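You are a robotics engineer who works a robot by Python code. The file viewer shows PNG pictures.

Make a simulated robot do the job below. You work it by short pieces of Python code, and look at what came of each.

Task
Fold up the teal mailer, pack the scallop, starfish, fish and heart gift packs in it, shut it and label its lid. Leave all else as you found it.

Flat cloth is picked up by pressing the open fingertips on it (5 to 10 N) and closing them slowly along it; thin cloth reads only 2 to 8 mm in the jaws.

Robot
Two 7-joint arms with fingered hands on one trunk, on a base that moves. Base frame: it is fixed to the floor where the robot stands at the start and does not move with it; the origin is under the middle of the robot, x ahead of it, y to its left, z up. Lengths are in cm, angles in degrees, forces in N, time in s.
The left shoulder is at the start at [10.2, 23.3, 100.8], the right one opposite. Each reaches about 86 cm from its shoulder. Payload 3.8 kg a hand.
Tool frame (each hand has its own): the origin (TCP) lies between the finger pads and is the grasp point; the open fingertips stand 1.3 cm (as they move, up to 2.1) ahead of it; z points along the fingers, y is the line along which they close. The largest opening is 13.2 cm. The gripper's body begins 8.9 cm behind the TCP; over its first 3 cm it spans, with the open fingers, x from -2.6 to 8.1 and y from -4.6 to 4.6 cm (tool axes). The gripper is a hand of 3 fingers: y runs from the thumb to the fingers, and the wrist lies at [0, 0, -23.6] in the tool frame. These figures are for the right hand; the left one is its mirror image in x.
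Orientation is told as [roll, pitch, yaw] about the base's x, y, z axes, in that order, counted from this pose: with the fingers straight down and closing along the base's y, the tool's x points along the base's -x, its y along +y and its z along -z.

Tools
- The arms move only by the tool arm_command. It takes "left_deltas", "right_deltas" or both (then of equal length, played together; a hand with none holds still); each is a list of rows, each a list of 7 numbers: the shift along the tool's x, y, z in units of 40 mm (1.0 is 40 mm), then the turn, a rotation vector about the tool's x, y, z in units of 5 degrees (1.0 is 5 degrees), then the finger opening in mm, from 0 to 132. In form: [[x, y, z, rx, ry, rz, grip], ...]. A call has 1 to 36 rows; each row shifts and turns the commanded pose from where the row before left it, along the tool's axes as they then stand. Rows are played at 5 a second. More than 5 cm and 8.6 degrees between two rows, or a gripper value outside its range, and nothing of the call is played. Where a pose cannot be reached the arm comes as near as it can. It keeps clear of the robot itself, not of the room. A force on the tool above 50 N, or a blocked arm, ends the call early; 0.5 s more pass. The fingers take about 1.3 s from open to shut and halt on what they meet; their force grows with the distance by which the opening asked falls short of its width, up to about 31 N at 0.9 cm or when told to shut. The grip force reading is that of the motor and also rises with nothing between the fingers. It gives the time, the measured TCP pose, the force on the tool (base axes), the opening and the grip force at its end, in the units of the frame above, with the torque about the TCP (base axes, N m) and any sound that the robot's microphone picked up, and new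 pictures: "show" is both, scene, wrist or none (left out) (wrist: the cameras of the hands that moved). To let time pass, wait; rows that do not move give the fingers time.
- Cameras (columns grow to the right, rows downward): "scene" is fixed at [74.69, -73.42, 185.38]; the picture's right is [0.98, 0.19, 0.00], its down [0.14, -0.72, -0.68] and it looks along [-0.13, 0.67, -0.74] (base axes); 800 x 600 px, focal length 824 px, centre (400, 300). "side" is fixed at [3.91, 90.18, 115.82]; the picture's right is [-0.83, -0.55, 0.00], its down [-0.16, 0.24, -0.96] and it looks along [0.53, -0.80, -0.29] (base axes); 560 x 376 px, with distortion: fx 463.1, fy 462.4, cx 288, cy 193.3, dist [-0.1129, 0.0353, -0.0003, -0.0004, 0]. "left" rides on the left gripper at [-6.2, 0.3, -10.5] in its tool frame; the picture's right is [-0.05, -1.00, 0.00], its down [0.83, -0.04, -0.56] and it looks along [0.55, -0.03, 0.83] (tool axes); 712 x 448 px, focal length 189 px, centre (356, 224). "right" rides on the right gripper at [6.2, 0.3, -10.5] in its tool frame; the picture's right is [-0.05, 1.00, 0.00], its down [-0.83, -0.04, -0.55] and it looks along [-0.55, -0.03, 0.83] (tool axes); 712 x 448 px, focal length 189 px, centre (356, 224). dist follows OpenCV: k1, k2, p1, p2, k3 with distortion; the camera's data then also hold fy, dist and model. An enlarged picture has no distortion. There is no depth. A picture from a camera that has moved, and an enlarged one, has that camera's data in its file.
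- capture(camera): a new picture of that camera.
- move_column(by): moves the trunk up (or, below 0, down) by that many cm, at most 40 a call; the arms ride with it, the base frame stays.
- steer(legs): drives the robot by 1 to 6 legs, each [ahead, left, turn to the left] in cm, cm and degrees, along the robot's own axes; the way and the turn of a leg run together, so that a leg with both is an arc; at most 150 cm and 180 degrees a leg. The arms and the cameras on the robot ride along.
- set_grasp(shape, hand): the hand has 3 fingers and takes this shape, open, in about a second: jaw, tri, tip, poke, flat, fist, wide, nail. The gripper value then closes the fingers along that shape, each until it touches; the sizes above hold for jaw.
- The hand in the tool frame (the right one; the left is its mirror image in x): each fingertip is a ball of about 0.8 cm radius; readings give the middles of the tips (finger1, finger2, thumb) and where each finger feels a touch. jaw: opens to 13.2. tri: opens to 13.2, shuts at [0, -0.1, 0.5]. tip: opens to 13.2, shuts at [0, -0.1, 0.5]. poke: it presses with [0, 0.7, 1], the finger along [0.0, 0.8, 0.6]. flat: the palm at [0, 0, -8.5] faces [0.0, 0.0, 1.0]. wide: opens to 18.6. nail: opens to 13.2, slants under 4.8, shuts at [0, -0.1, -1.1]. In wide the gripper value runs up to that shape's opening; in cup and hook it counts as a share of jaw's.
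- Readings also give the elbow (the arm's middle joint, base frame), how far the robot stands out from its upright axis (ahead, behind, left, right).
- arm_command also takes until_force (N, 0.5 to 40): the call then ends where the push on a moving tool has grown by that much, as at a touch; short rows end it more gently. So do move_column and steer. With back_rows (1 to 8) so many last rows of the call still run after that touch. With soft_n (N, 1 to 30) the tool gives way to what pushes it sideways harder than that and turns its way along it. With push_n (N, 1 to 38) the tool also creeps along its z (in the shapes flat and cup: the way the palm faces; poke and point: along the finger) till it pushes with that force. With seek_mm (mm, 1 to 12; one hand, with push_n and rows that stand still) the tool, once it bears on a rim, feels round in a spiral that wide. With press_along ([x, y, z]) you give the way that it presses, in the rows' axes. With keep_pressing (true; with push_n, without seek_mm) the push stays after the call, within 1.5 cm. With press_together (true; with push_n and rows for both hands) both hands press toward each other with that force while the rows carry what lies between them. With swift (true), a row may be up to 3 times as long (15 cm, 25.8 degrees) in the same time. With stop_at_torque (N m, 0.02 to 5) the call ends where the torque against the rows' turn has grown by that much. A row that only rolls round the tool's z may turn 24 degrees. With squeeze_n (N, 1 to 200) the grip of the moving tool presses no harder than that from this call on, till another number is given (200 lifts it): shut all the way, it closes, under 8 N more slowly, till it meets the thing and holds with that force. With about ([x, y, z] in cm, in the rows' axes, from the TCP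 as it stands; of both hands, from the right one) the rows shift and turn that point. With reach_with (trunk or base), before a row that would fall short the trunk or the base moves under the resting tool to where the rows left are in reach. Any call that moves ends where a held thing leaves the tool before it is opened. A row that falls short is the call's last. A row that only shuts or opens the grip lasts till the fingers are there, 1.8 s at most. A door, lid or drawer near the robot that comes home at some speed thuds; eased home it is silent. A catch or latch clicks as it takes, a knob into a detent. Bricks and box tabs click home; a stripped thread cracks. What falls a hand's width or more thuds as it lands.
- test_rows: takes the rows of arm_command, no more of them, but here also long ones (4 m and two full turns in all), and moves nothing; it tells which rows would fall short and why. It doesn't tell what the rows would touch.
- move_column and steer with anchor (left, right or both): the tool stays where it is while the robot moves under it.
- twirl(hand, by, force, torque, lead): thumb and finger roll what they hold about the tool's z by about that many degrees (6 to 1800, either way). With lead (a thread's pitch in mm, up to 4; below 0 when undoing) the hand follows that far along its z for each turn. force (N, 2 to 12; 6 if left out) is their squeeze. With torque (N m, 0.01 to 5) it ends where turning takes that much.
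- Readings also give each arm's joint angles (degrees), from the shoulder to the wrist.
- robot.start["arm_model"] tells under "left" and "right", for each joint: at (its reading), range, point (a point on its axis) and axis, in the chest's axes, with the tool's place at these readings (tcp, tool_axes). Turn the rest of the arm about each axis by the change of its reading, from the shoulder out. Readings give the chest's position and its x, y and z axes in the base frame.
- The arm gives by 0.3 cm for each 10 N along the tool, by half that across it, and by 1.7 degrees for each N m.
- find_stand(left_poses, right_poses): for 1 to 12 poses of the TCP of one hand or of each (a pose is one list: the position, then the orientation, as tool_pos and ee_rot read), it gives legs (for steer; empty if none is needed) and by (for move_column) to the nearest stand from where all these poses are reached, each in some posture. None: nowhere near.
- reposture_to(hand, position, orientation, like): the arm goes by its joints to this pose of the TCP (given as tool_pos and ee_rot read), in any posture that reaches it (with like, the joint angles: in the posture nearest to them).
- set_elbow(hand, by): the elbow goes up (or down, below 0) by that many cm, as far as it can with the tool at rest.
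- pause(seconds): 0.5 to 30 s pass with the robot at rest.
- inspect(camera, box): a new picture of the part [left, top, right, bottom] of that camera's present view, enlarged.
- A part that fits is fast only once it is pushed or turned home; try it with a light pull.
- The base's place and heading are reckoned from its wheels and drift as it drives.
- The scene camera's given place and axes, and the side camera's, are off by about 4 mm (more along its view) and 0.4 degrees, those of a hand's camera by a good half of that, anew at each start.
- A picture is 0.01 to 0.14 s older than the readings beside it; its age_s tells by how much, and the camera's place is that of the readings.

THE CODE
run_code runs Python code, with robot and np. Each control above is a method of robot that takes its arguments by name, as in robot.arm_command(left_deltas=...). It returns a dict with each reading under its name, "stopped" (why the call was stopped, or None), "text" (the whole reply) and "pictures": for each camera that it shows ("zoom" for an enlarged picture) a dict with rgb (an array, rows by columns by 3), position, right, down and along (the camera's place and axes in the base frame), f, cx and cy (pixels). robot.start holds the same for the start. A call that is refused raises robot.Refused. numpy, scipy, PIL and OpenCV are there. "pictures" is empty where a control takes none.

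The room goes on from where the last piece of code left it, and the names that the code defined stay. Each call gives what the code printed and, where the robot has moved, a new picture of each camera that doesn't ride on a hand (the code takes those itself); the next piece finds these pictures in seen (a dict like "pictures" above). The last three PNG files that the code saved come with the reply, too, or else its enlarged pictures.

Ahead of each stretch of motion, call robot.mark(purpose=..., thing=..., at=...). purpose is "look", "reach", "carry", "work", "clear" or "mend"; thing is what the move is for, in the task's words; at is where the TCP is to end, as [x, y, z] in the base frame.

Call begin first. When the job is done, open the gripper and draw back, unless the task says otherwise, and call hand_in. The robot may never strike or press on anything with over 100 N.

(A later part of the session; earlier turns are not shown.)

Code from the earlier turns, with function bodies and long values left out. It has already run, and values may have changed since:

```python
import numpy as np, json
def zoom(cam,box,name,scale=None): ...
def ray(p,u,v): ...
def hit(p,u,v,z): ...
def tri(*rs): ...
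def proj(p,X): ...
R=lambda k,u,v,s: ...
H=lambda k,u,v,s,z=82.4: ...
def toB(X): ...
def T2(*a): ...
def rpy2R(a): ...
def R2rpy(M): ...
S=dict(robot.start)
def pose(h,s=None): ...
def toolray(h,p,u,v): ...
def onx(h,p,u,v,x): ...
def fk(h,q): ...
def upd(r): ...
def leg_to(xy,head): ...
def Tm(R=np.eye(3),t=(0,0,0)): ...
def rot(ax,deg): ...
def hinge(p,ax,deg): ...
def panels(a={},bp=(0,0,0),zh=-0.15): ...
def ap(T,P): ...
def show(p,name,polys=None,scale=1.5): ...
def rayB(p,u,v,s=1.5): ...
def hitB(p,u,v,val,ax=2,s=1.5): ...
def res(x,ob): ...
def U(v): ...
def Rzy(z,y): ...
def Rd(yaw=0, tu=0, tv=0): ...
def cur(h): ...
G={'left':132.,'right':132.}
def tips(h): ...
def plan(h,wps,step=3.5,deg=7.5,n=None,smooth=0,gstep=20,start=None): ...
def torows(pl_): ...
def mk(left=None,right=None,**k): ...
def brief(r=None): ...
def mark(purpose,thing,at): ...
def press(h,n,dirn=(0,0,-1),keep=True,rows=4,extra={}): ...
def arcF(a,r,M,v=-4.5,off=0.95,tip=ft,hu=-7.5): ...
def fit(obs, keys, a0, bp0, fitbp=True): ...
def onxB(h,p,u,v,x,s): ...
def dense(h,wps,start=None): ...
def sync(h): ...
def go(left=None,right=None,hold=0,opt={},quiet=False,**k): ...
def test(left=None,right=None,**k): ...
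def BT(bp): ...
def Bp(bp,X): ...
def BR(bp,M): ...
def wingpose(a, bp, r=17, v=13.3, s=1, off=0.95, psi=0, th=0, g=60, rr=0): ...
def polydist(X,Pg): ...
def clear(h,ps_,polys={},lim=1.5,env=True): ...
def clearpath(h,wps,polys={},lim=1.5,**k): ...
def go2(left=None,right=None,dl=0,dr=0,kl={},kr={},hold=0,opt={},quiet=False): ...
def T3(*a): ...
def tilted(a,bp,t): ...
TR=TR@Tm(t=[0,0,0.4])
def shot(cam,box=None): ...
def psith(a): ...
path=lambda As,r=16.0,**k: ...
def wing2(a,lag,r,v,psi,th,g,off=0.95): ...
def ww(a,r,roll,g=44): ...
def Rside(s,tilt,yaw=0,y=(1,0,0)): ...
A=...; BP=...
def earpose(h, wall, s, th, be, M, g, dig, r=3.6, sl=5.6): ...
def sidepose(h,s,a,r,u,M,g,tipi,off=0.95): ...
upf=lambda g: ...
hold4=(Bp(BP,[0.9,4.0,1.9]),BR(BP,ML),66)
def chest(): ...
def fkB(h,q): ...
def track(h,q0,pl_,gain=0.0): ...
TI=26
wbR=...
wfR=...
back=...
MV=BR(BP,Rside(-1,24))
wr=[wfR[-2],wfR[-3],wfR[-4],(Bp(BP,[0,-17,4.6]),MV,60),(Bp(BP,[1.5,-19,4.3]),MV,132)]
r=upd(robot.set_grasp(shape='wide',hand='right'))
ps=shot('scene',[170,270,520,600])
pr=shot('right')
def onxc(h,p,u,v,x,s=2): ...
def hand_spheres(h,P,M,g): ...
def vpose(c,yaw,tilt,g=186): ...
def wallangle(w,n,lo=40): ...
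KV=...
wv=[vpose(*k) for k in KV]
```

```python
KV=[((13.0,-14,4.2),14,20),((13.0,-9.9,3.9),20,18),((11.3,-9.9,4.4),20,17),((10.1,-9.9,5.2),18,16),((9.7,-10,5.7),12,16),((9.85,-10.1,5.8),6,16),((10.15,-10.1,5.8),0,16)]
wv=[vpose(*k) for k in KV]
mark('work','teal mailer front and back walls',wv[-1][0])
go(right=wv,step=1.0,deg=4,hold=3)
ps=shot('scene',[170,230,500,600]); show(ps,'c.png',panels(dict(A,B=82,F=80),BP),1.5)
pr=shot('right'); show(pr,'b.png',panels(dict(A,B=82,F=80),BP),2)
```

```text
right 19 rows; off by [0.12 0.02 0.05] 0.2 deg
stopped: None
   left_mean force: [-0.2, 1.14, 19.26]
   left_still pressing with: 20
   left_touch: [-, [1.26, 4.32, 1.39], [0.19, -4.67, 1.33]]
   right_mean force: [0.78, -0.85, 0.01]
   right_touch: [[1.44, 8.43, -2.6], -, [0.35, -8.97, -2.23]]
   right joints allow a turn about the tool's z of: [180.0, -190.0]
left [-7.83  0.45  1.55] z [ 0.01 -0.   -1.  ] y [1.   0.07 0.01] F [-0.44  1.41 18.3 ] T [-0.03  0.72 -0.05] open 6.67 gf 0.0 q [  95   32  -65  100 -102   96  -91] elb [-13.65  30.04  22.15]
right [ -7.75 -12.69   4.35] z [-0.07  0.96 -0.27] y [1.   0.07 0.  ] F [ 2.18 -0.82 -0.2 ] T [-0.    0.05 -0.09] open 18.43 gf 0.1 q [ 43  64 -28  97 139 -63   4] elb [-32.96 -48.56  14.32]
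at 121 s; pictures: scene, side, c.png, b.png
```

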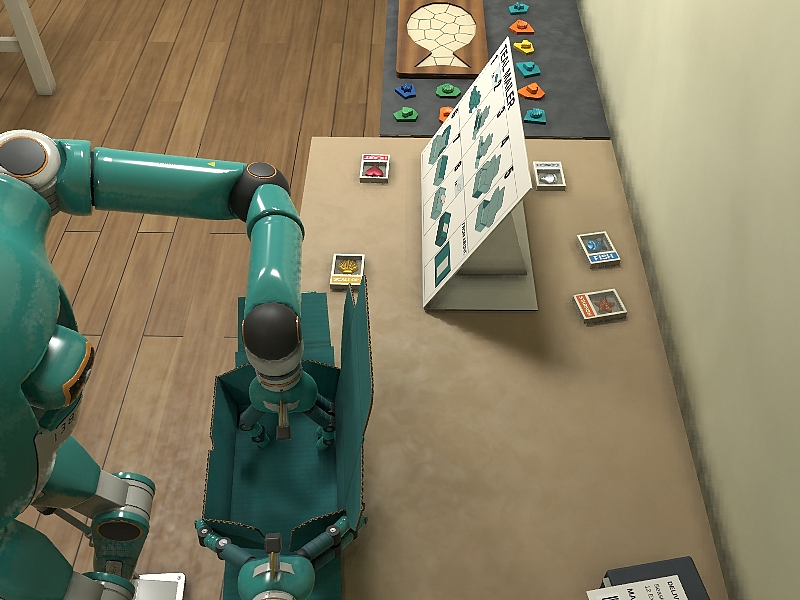

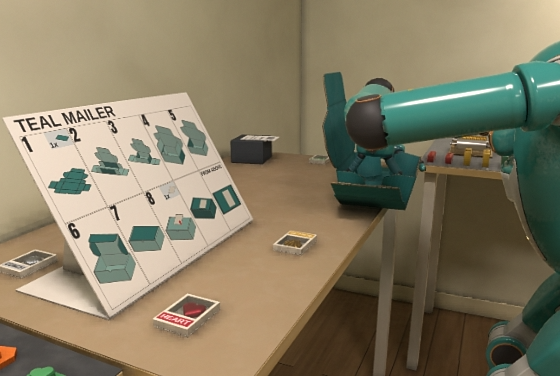

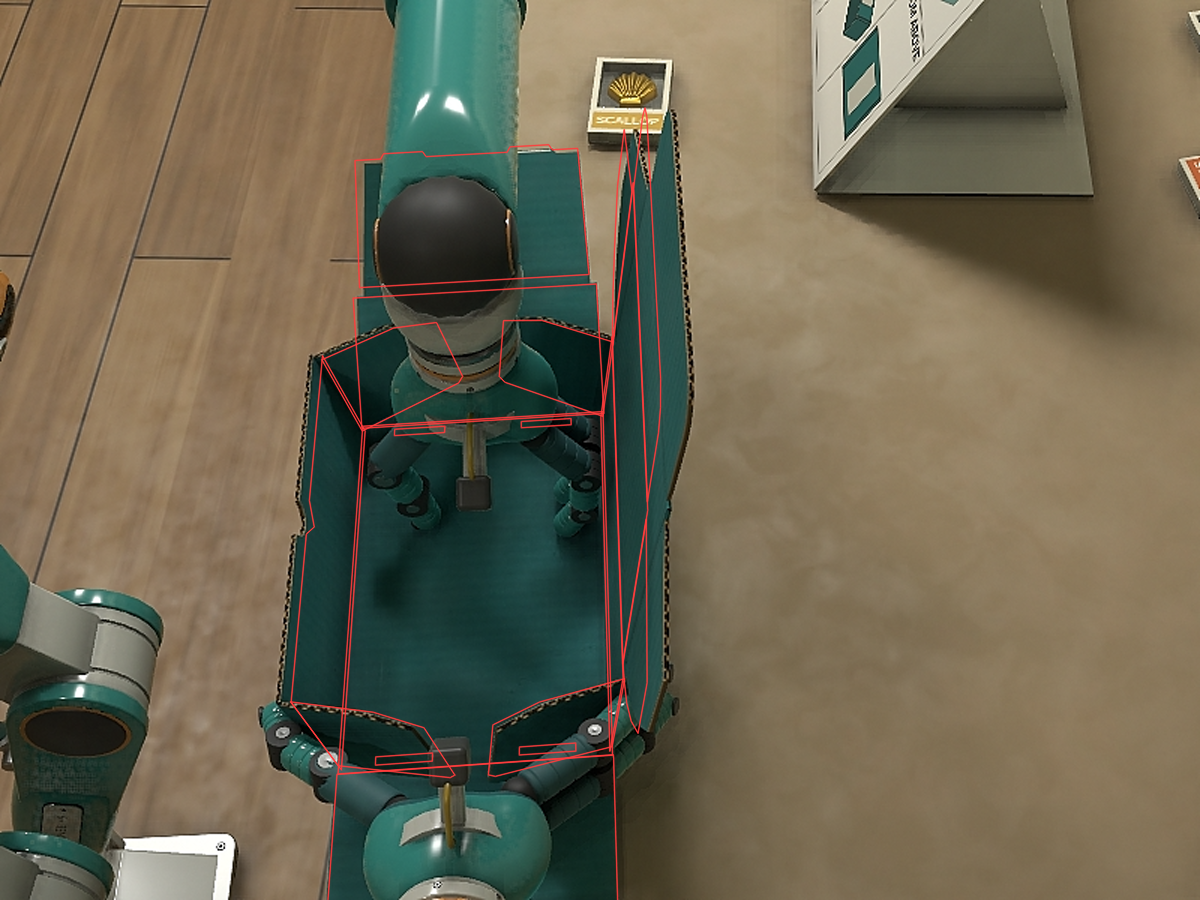

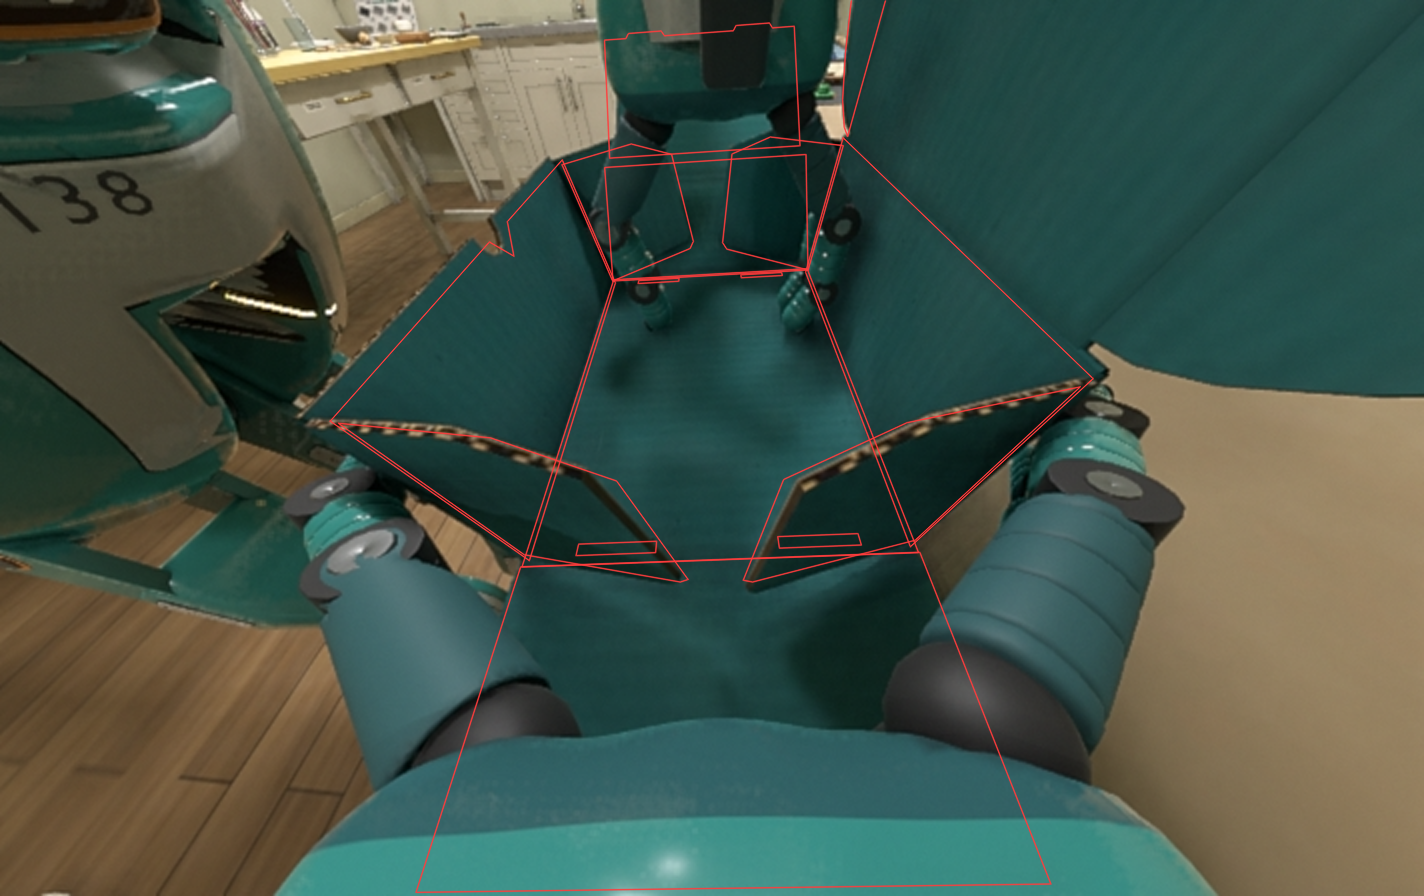

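```python
def vp2(uc,v,h,yaw,g,tilt=16):
    M=Rside(-1,tilt,yaw); z=np.interp(g,[132,160,186],[0.45,-0.25,-1.3])
    return Bp(BP,np.array([uc,v,h])-M@[0,0,z]),BR(BP,M),g
print(ap(np.linalg.inv(BT(BP)),tips('right')))
for uc,v,g in[(0.1,-10.5,186),(0.1,-10.5,178),(0.1,-10.45,172),(0.1,-10.4,166),(0.1,-10.4,162)]:
    w=vp2(uc,v,4.7,-1.2,g); print(g,ap(np.linalg.inv(BT(BP)),w[0]),wallangle(w,'B',60),wallangle(w,'F',60))
```

```text
[[ 10.17  -9.95   5.9 ]
 [ 10.38 -10.81   3.5 ]
 [-10.01 -10.77   4.84]]
186 [ 0.13 -9.25  4.34] (np.float64(81.0), (-0.0, 'f1m')) (np.float64(81.0), (-0.0, 'thm'))
178 [ 0.12 -9.56  4.43] (np.float64(83.0), (-0.0, 'f1d')) (np.float64(84.0), (0.0, 'thd'))
172 [ 0.11 -9.74  4.5 ] (np.float64(85.0), (-0.0, 'f1d')) (np.float64(86.0), (-0.0, 'thd'))
166 [ 0.11 -9.93  4.56] (np.float64(87.0), (-0.0, 'f1d')) (np.float64(60.0), (0.0, 'thtip'))
162 [  0.11 -10.08   4.61] (np.float64(89.0), (0.0, 'f1d')) (np.float64(60.0), (0.2, 'thtip'))
at 121 s; pictures: none, as the robot has not moved
```

```python
def rollpose(h,s,Bc,Ac,u,lean=0,g=None):
    # Bc, Ac: (v,h) of the inner and the outer fingertip centres, v counted outward; left hand: thumb inside, right hand: fingers inside
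    Bv=np.array([0,s*Bc[0],Bc[1]]); Av=np.array([0,s*Ac[0],Ac[1]]); d=np.linalg.norm(Av-Bv); e=(Av-Bv)/d
    z=np.array([0,s*e[2],-s*e[1]]); y=e if h=='left' else -e
    M=Rzy(z,y); M=rot(e,lean*s)@M
    c=(Av+Bv)/2+[u,0,0]
    return Bp(BP,c-0.47*M[:,2]),BR(BP,M),(max(0,(d-1.62)*10) if g is None else g)
def innerB(Th,ri,off=0.95):
    t=np.radians(Th); H2=np.array([11.6-0.63*np.sin(t/2),8.05+0.63*np.cos(t/2)])
    return H2+ri*np.array([-np.sin(t),np.cos(t)])+off*np.array([np.cos(t),np.sin(t)])
def outerB(a,r,off=0.95):
    t=np.radians(a); return np.array([11.6,-0.15])+r*np.array([np.cos(t),np.sin(t)])+off*np.array([np.sin(t),-np.cos(t)])
def raisepose(h,s,a,r,tau,g,u,lean=0):
    Bc=outerB(a,r); t=np.radians(tau); return rollpose(h,s,Bc,Bc+(g/10+1.62)*np.array([np.sin(t),-np.cos(t)]),u,lean)
UL=-2.0; LN=-4
K1=[(40,16.6,14,30),(46,14.8,12,30),(58,14.8,10,38),(70,14.8,8,50),(81,14.9,7,62),(91,15,6,70)]
w1=[raisepose('left',1,*k,UL,LN) for k in K1]
print(w1[-1][1])
K2=[(18,6.3,13.0,6.4),(36,6.3,12.8,6.5),(54,6.3,12.7,6.4),(72,6.3,12.65,6.2),(90,6.3,12.6,5.9),(105,6.2,12.6,5.6),(120,6.0,12.6,5.2),(135,5.7,12.6,4.7),(150,5.3,12.6,4.2),(163,5.0,12.6,3.7),(172,4.8,12.6,3.4),(180,4.7,12.6,3.3)]
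w2=[rollpose('left',1,innerB(T,ri),(va,ha),UL,LN) for T,ri,va,ha in K2]
AU=dict(A,B=91,F=91,eBl=90,eFl=90)
for k,w in zip(K1,w1): print(k[0],ap(np.linalg.inv(BT(BP)),w[0]),round(w[2]),clear('left',w,panels(dict(AU,Ol=max(k[0],47)),BP),lim=1.0))
for k,w in zip(K2,w2): print(k[0],ap(np.linalg.inv(BT(BP)),w[0]),round(w[2]),w[1][:,2],clear('left',w,panels(dict(AU,Ol=90,Sl=k[0]/2,Il=k[0]/2),BP),lim=1.0))
wa=[(Bp(BP,[0.6,4,4]),hold4[1],50),(Bp(BP,[-0.8,6,11]),BR(BP,Rd(-75,-3,8)),30),(Bp(BP,[-2,15,16.5]),BR(BP,Rd(-35,-4,35)),30),(Bp(BP,[-2,25,16]),BR(BP,Rd(-8,-4,58)),30),(w1[0][0]+[0,2.2,2],rot(BR(BP,np.array([1.,0,0])),8)@w1[0][1],30)]
clearpath('left',wa+w1[:1],panels(dict(AU,Ol=47,B=86,F=86,eBl=78,eFl=78),BP),lim=1.5)
test(left=wa+w1+w2)
```

```text
[[-0.99 -0.01  0.14]
 [-0.14  0.1  -0.98]
 [-0.01 -0.99 -0.1 ]]
40 [-2.03 25.94  7.66] 30 {}
46 [-2.03 23.5   7.67] 30 {'Il': (0.1, 'thm')}
58 [-2.03 21.18  9.31] 38 {'Il': (0.1, 'thtip')}
70 [-2.03 18.48 10.22] 50 {'Il': (0.1, 'thtip')}
81 [-2.03 15.81 10.59] 62 {'Il': (0.1, 'thtip')}
91 [-2.03 13.2  10.63] 70 {'eFl': (1.0, 'f2tip'), 'Ol': (0.8, 'f2tip'), 'Il': (0.1, 'thtip')}
18 [-2.03 12.18 10.81] 73 [ 0.14 -0.95 -0.28] {'eFl': (0.8, 'f2tip'), 'Ol': (0.5, 'f2tip'), 'Il': (0.1, 'thtip')}
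36 [-2.03 11.05 10.63] 73 [ 0.13 -0.86 -0.48] {'eFl': (0.6, 'f2tip'), 'Ol': (0.3, 'f2tip'), 'Il': (0.1, 'thtip')}
54 [-2.03 10.09 10.05] 73 [ 0.13 -0.74 -0.66] {'eFl': (0.5, 'f2tip'), 'Ol': (0.2, 'f2tip'), 'Il': (0.1, 'thtip')}
72 [-2.03  9.37  9.18] 72 [ 0.11 -0.58 -0.8 ] {'eFl': (0.5, 'f2tip'), 'Ol': (0.2, 'f2tip'), 'Il': (0.1, 'thtip')}
90 [-2.03  8.92  8.1 ] 69 [ 0.1  -0.41 -0.91] {'eFl': (0.4, 'f2tip'), 'eBl': (0.9, 'f1tip'), 'Ol': (0.1, 'f2tip'), 'Il': (0.1, 'thtip')}
105 [-2.03  8.86  7.13] 64 [ 0.09 -0.26 -0.96] {'eFl': (0.5, 'f2tip'), 'eBl': (0.9, 'f1tip'), 'Ol': (0.2, 'f2tip'), 'Il': (0.1, 'thtip')}
120 [-2.03  9.06  6.16] 57 [ 0.08 -0.13 -0.99] {'eFl': (0.5, 'f2tip'), 'eBl': (0.9, 'f1tip'), 'Ol': (0.2, 'f2tip'), 'Il': (0.1, 'thtip')}
135 [-2.03  9.48  5.28] 47 [ 0.07 -0.03 -1.  ] {'eFl': (0.5, 'f2tip'), 'eBl': (0.9, 'f1tip'), 'Ol': (0.2, 'f2tip'), 'Il': (0.1, 'thtip')}
150 [-2.03 10.05  4.62] 35 [ 0.07  0.03 -1.  ] {'eFl': (0.5, 'f1tip'), 'eBl': (0.9, 'f1tip'), 'Ol': (0.2, 'f1tip'), 'Il': (0.1, 'thtip')}
163 [-2.03 10.6   4.14] 24 [ 0.07  0.02 -1.  ] {'eFl': (0.5, 'f1tip'), 'eBl': (0.9, 'f1tip'), 'Ol': (0.2, 'f1tip'), 'Il': (0.1, 'thtip')}
172 [-2.03 10.99  3.91] 16 [ 0.07 -0.02 -1.  ] {'eFl': (0.5, 'f2tip'), 'eBl': (0.9, 'f1tip'), 'Ol': (0.2, 'f2tip'), 'Il': (0.1, 'thtip')}
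180 [-2.03 11.32  3.79] 10 [ 0.07 -0.01 -1.  ] {'eFl': (0.2, 'thtip'), 'eBl': (1.0, 'f1tip'), 'Ol': (0.2, 'f2tip'), 'Il': (0.1, 'thtip')}
left {'table': (-0.2, 'thtip', '0/29'), 'base': (-0.6, 'thtip', '0/29'), 'B': (-0.1, 'f2p', '0/29'), 'L': (0.6, 'f2p', '1/29'), 'Il': (0.5, 'f2tip', '20/29')}
23 rows: ['every row is in reach']
at 121 s; pictures: scene, side
```

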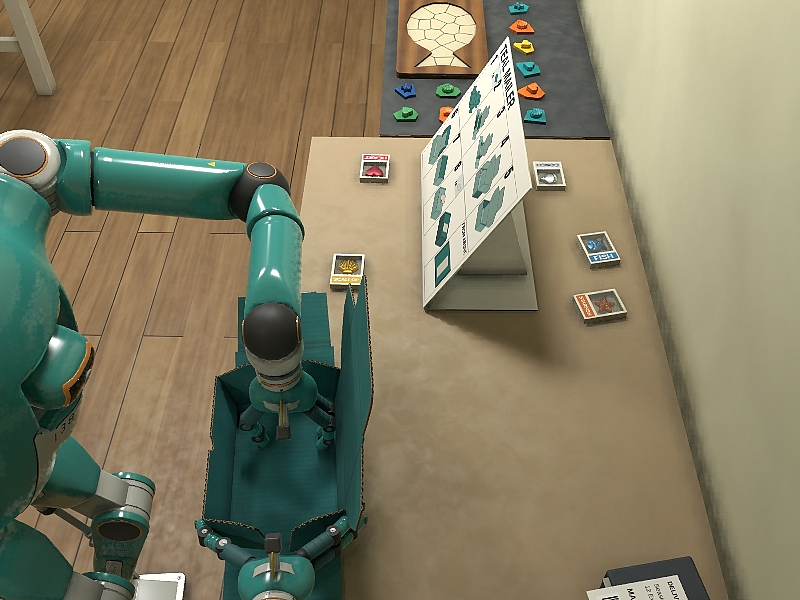

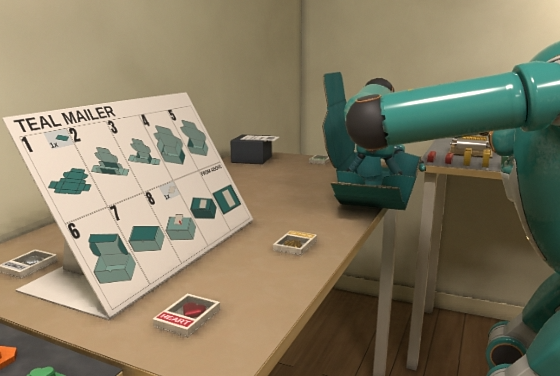

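```python
mark('work','teal mailer front and back walls',vp2(0.1,-10.4,4.7,-1.2,170)[0])
go(right=[vp2(0.1,-10.4,4.7,-1.2,170)],gstep=4,hold=1)
sync('left')
wa=[(Bp(BP,[0.3,4,4]),hold4[1],50),(Bp(BP,[-0.8,6,11]),BR(BP,Rd(-75,-3,8)),30),(Bp(BP,[-2,15,17.5]),BR(BP,Rd(-35,-4,35)),30),(Bp(BP,[-2,26,17]),BR(BP,Rd(-8,-4,58)),30),(w1[0][0]+[0,2.4,2],rot(BR(BP,np.array([1.,0,0])),8)@w1[0][1],30)]
mark('reach','teal mailer left side wall',w1[0][0])
go(left=wa,step=3,quiet=True)
mark('work','teal mailer front and back walls',vp2(0.1,-10.4,4.7,-1.2,160)[0])
go(right=[vp2(0.1,-10.35,4.65,-1.2,160)[:2]+(150,)],gstep=5,hold=3,opt=dict(squeeze_n=8))
print(ap(np.linalg.inv(BT(BP)),tips('right')))
ps=shot('scene',[170,230,500,600]); show(ps,'c.png',panels(dict(A,B=90,F=90,eBl=85,eFl=85),BP),1.5)
pr=shot('right'); show(pr,'b.png',panels(dict(A,B=90,F=90,eBl=85,eFl=85),BP),2)
```

```text
right 5 rows; off by [ 0.07 -0.02  0.21] 0.2 deg
stopped: None
   left_still pressing with: 20
   left_touch: [-, [1.32, 4.28, 1.42], [0.17, -4.68, 1.27]]
   right_touch: [[1.26, 8.38, -1.81], -, [0.15, -8.51, -1.89]]
   right joints allow a turn about the tool's z of: [180.0, -190.0]
left [-7.84  0.44  1.55] z [ 0.01 -0.   -1.  ] y [1.   0.07 0.01] F [-0.44  1.41 19.3 ] T [-0.    0.74 -0.06] open 6.67 gf 0.1 q [  95   32  -65  100 -102   96  -91] elb [-13.65  30.04  22.15]
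right [ -7.68 -13.27   4.73] z [-0.05  0.96 -0.27] y [1.   0.05 0.  ] F [ 0.04 -0.31  0.7 ] T [0.02 0.04 0.02] open 17.74 gf 7.5 q [ 42  65 -27  98 139 -62   4] elb [-33.01 -48.73  14.36]
right 7 rows; off by [ 0.12 -0.12  0.06] 0.3 deg
stopped: None
   left_mean force: [0.13, -0.29, 0.03]
   right_mean force: [0.36, 0.04, 1.25]
   right_touch: [[1.27, 7.25, -0.78], [-1.11, 7.43, -0.16], [0.01, -7.46, -0.68]]
   right joints allow a turn about the tool's z of: [180.0, -190.0]
left [-12.93  24.66   9.39] z [ 0.15 -0.91 -0.38] y [-0.01  0.38 -0.92] F [ 0.21 -1.06 -0.2 ] T [-0.01 -0.01 -0.02] open 2.99 gf 0.1 q [ 13  66  11 116 -54  65 -69] elb [-44.96  55.16  14.2 ]
right [ -7.61 -13.71   4.64] z [-0.05  0.96 -0.27] y [1.   0.05 0.  ] F [ 0.46 -1.31  2.1 ] T [-0.04 -0.03 -0.06] open 15.33 gf 7.9 q [ 42  66 -27  98 140 -63   4] elb [-33.27 -48.84  14.45]
[[  8.48 -10.09   5.74]
 [  8.37 -10.7    3.42]
 [ -8.03 -10.11   4.63]]
at 130 s; pictures: scene, side, c.png, b.png
```

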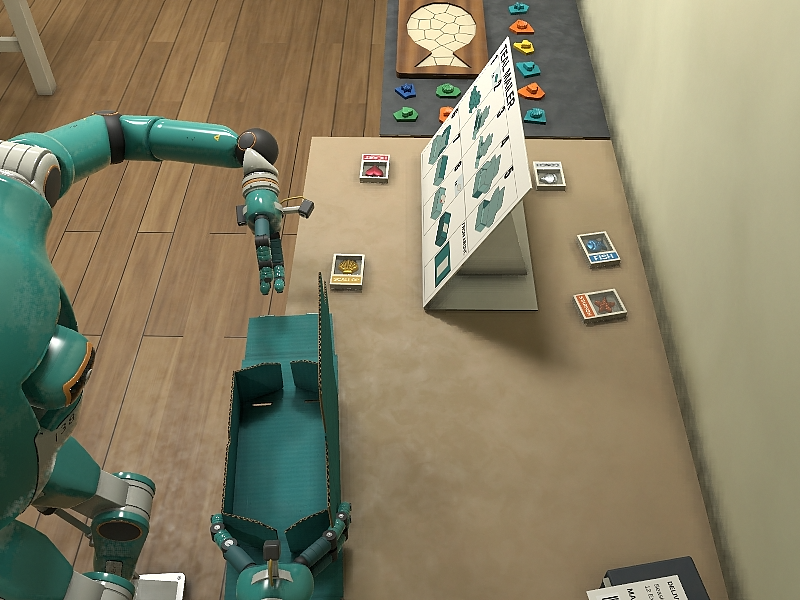

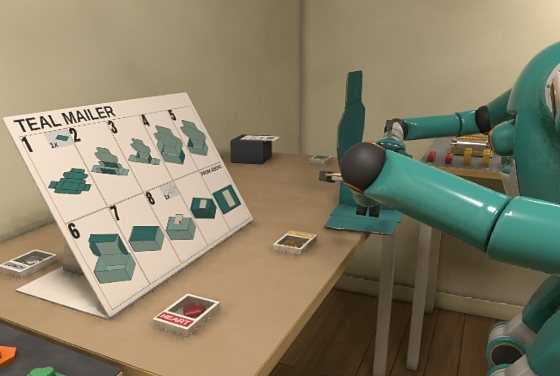

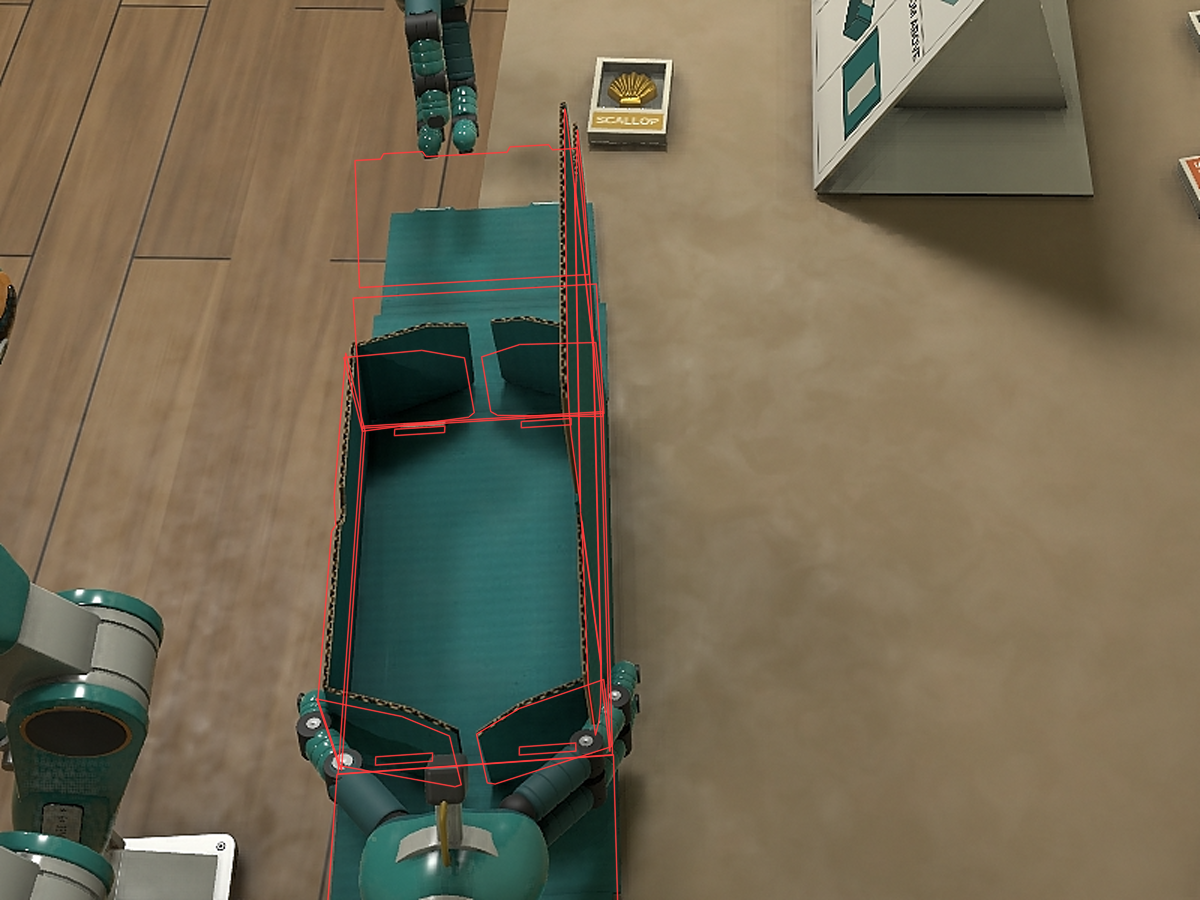

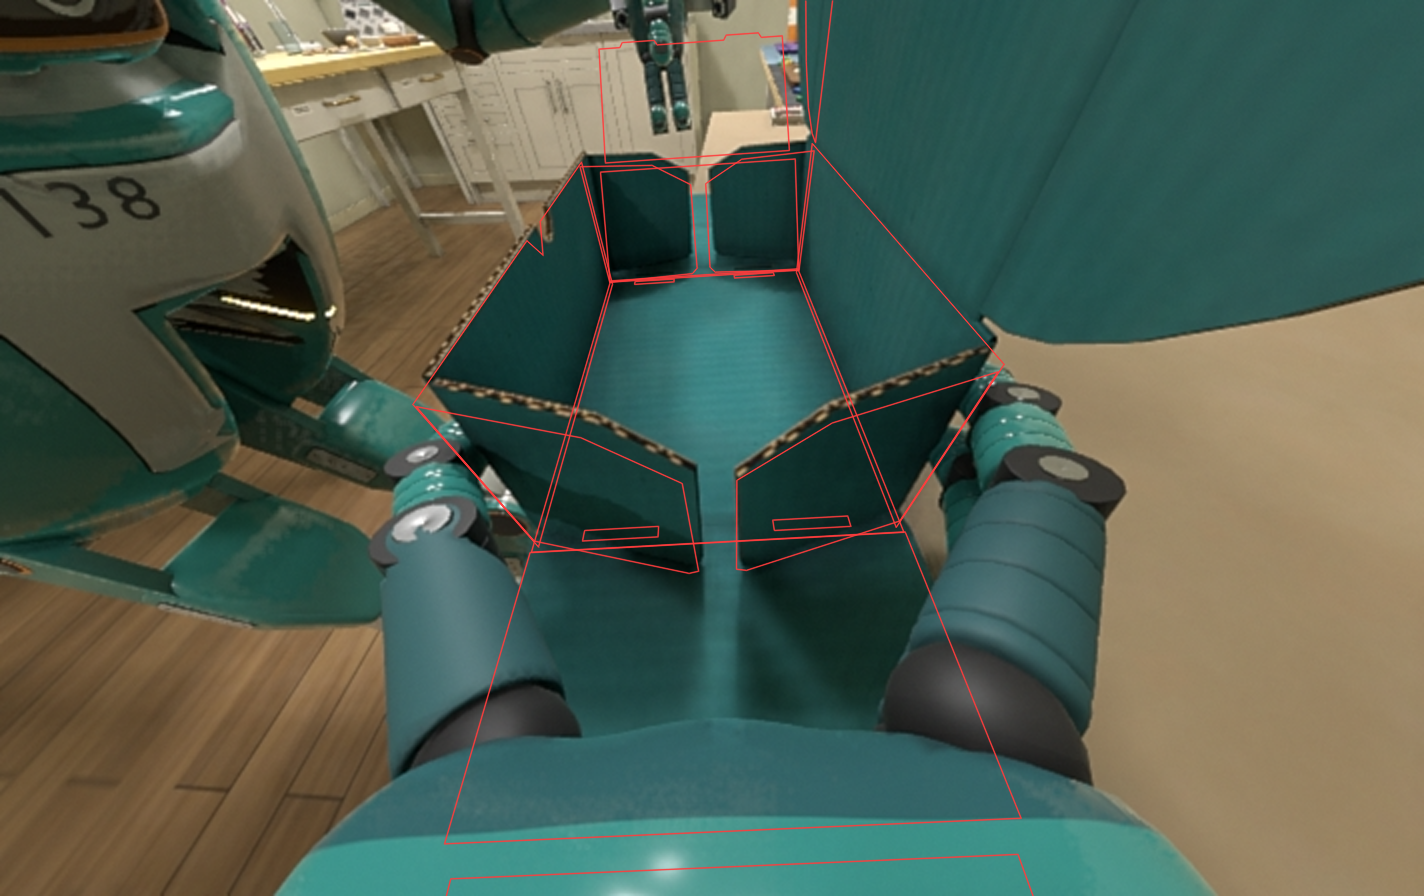

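```python
A,BP=fit([(ps,(354,343),1.5,'F',5),(ps,(327,690),1.5,'F',1),(ps,(391,212),1.5,'Il',1),(ps,(592,203),1.5,'Il',10),(ps,(606,303),1.5,'Ol',2),(ps,(374,316),1.5,'Ol',1),(ps,(467,323),1.5,'eFl',3),(ps,(491,319),1.5,'eBl',3),(ps,(459,730),1.5,'eFr',3),(ps,(477,735),1.5,'eBr',3),(ps,(585,680),1.5,'B',1),(ps,(343,520),1.5,'F',2)],['F','B','Ol','eFl','eBl','eFr','eBr'],dict(A,B=91,F=91,Ol=2),BP)
show(pr,'b.png',panels(A,BP),2)
pl=shot('left'); show(pl,'a.png',panels(A,BP),2)
```

```text
bp [-8.26 -3.01  4.25] {'F': 91.2, 'B': 97.5, 'L': 0.5, 'eBl': 59.1, 'eFl': 66.0, 'Ol': 1.8, 'eBr': 74.1, 'eFr': 74.2} err 1.6
at 130 s; pictures: b.png, a.png
```

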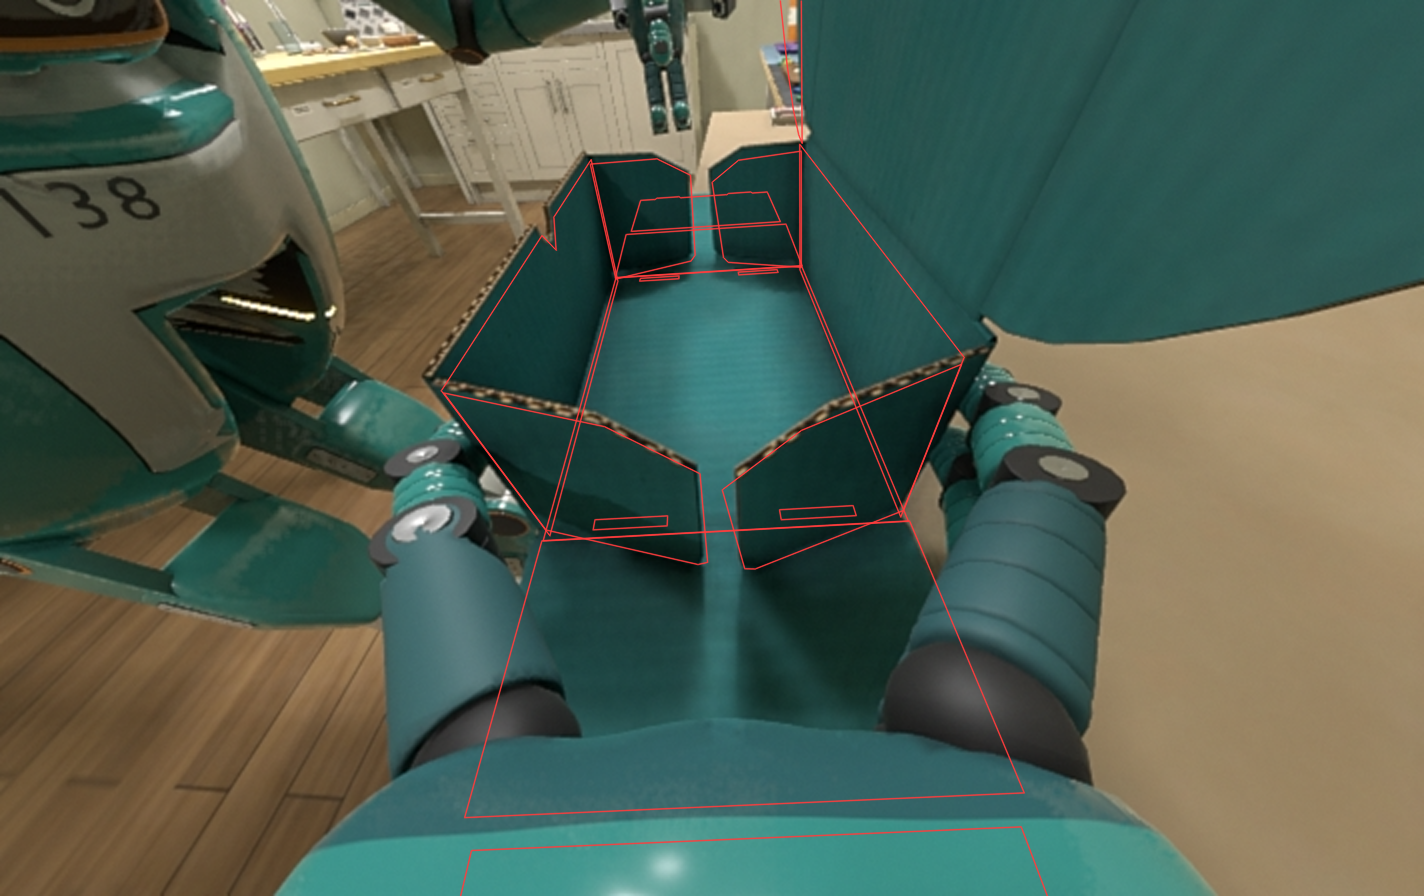

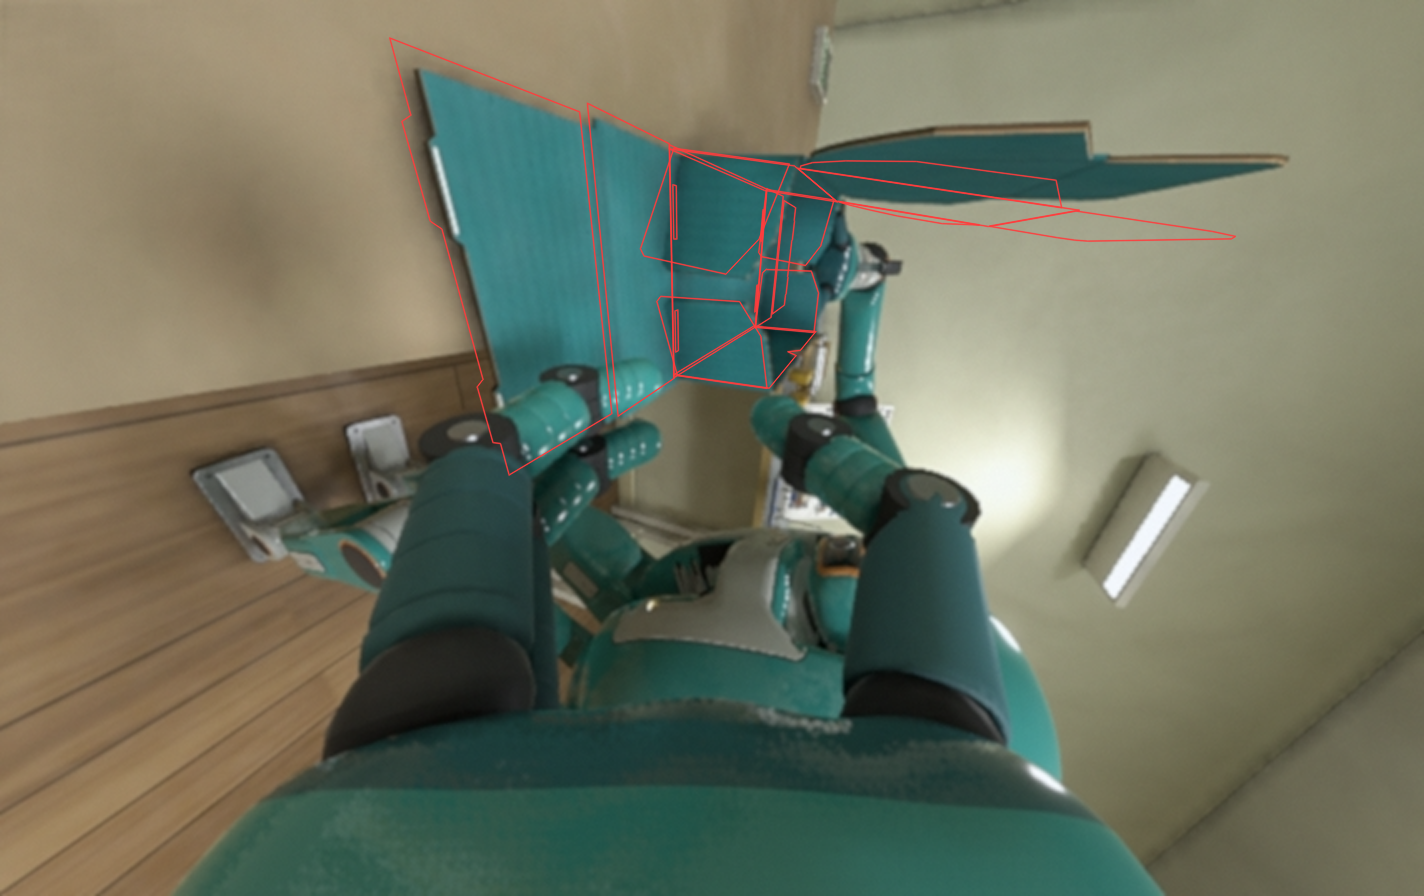

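```python
import inspect as _i
A.update(F=90,B=91.5,eBl=65,eFl=65,eBr=74,eFr=74,Ol=1)
brief()
ps=shot('scene'); show(ps,'s.png',None,1.5)
pr=shot('right'); show(pr,'r.png',panels(A,BP),2)
pl=shot('left'); show(pl,'l.png',panels(A,BP),2)
```

```text
left [-12.93  24.66   9.39] z [ 0.15 -0.91 -0.38] y [-0.01  0.38 -0.92] F [ 0.21 -1.06 -0.2 ] T [-0.01 -0.01 -0.02] open 2.99 gf 0.1 q [ 13  66  11 116 -54  65 -69] elb [-44.96  55.16  14.2 ]
right [ -7.61 -13.71   4.64] z [-0.05  0.96 -0.27] y [1.   0.05 0.  ] F [ 0.46 -1.31  2.1 ] T [-0.04 -0.03 -0.06] open 15.33 gf 7.9 q [ 42  66 -27  98 140 -63   4] elb [-33.27 -48.84  14.45]
at 130 s; pictures: s.png, r.png, l.png
```

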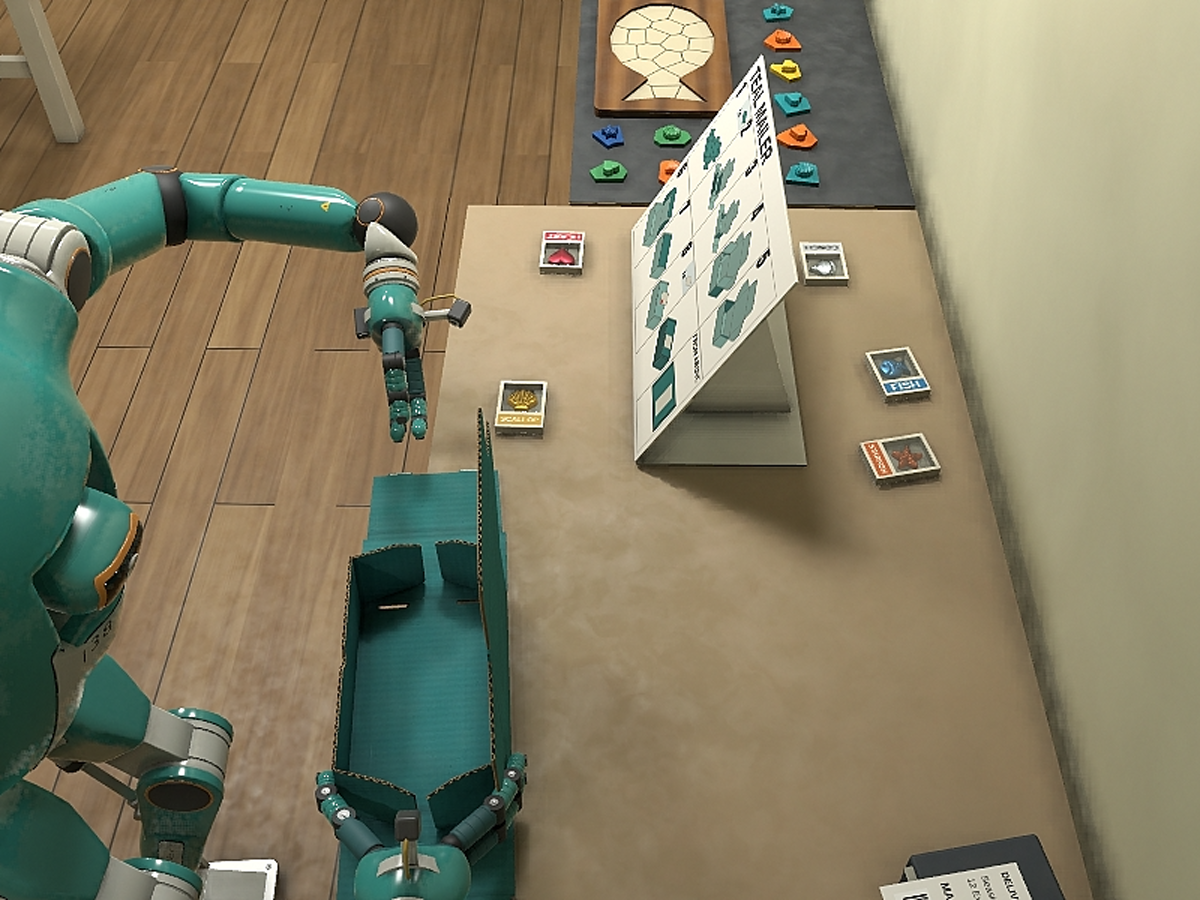

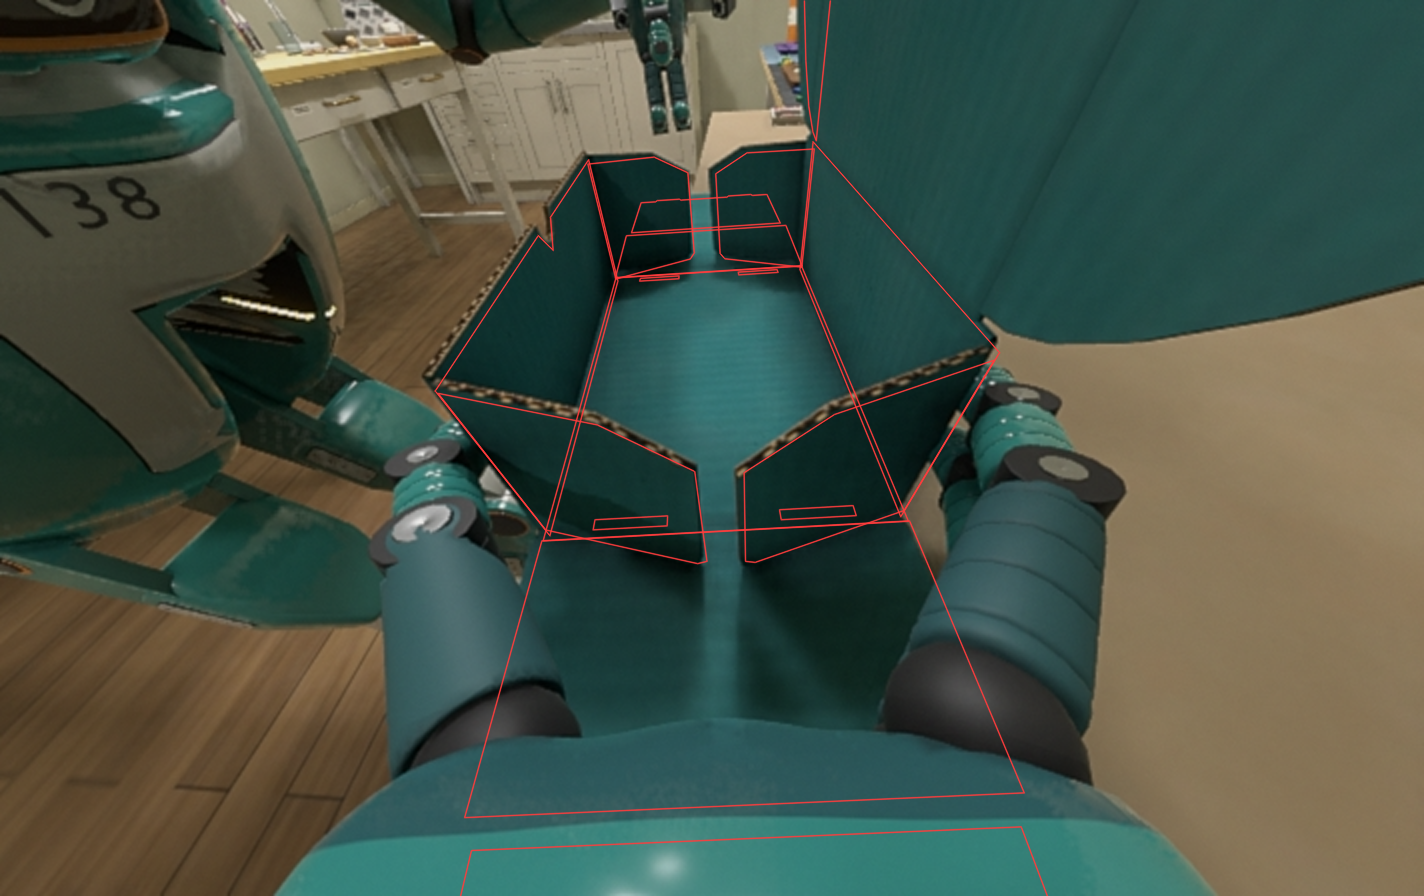

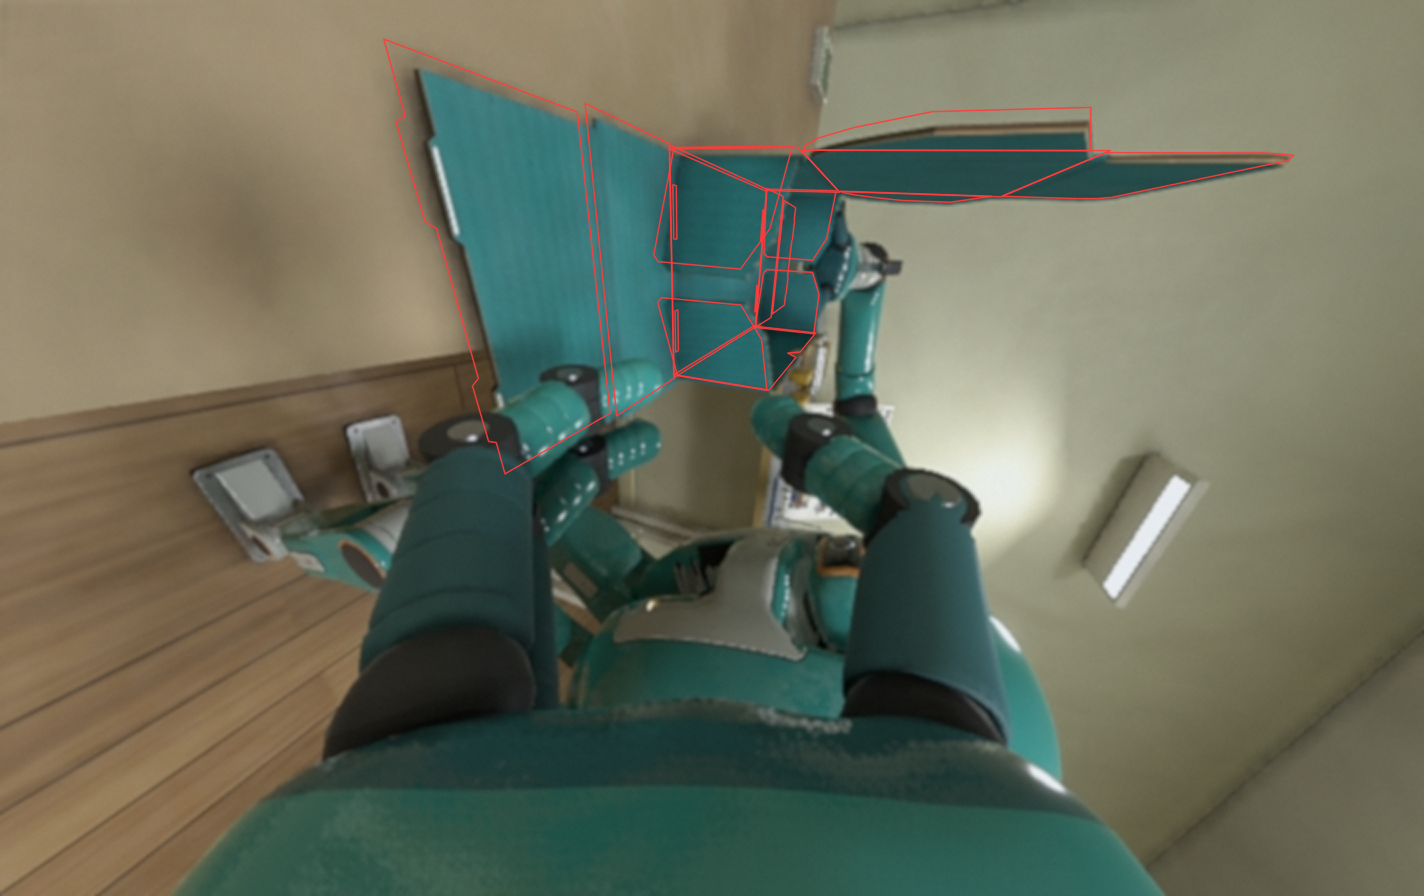

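```python
zl=shot('left',[190,20,430,210]); zl['T']=TR.copy(); print(zl['rgb'].shape); show(zl,'l.png',panels(A,BP),1.8)
zr=shot('right',[200,50,520,300]); zr['T']=TR.copy(); show(zr,'r.png',panels(A,BP),1.8)
zs=shot('scene',[190,260,390,600]); show(zs,'s.png',panels(A,BP),1.8); print(zr['rgb'].shape,zs['rgb'].shape)
```

```text
(448, 712, 3)
(448, 712, 3) (600, 800, 3)
at 130 s; pictures: l.png, r.png, s.png
```

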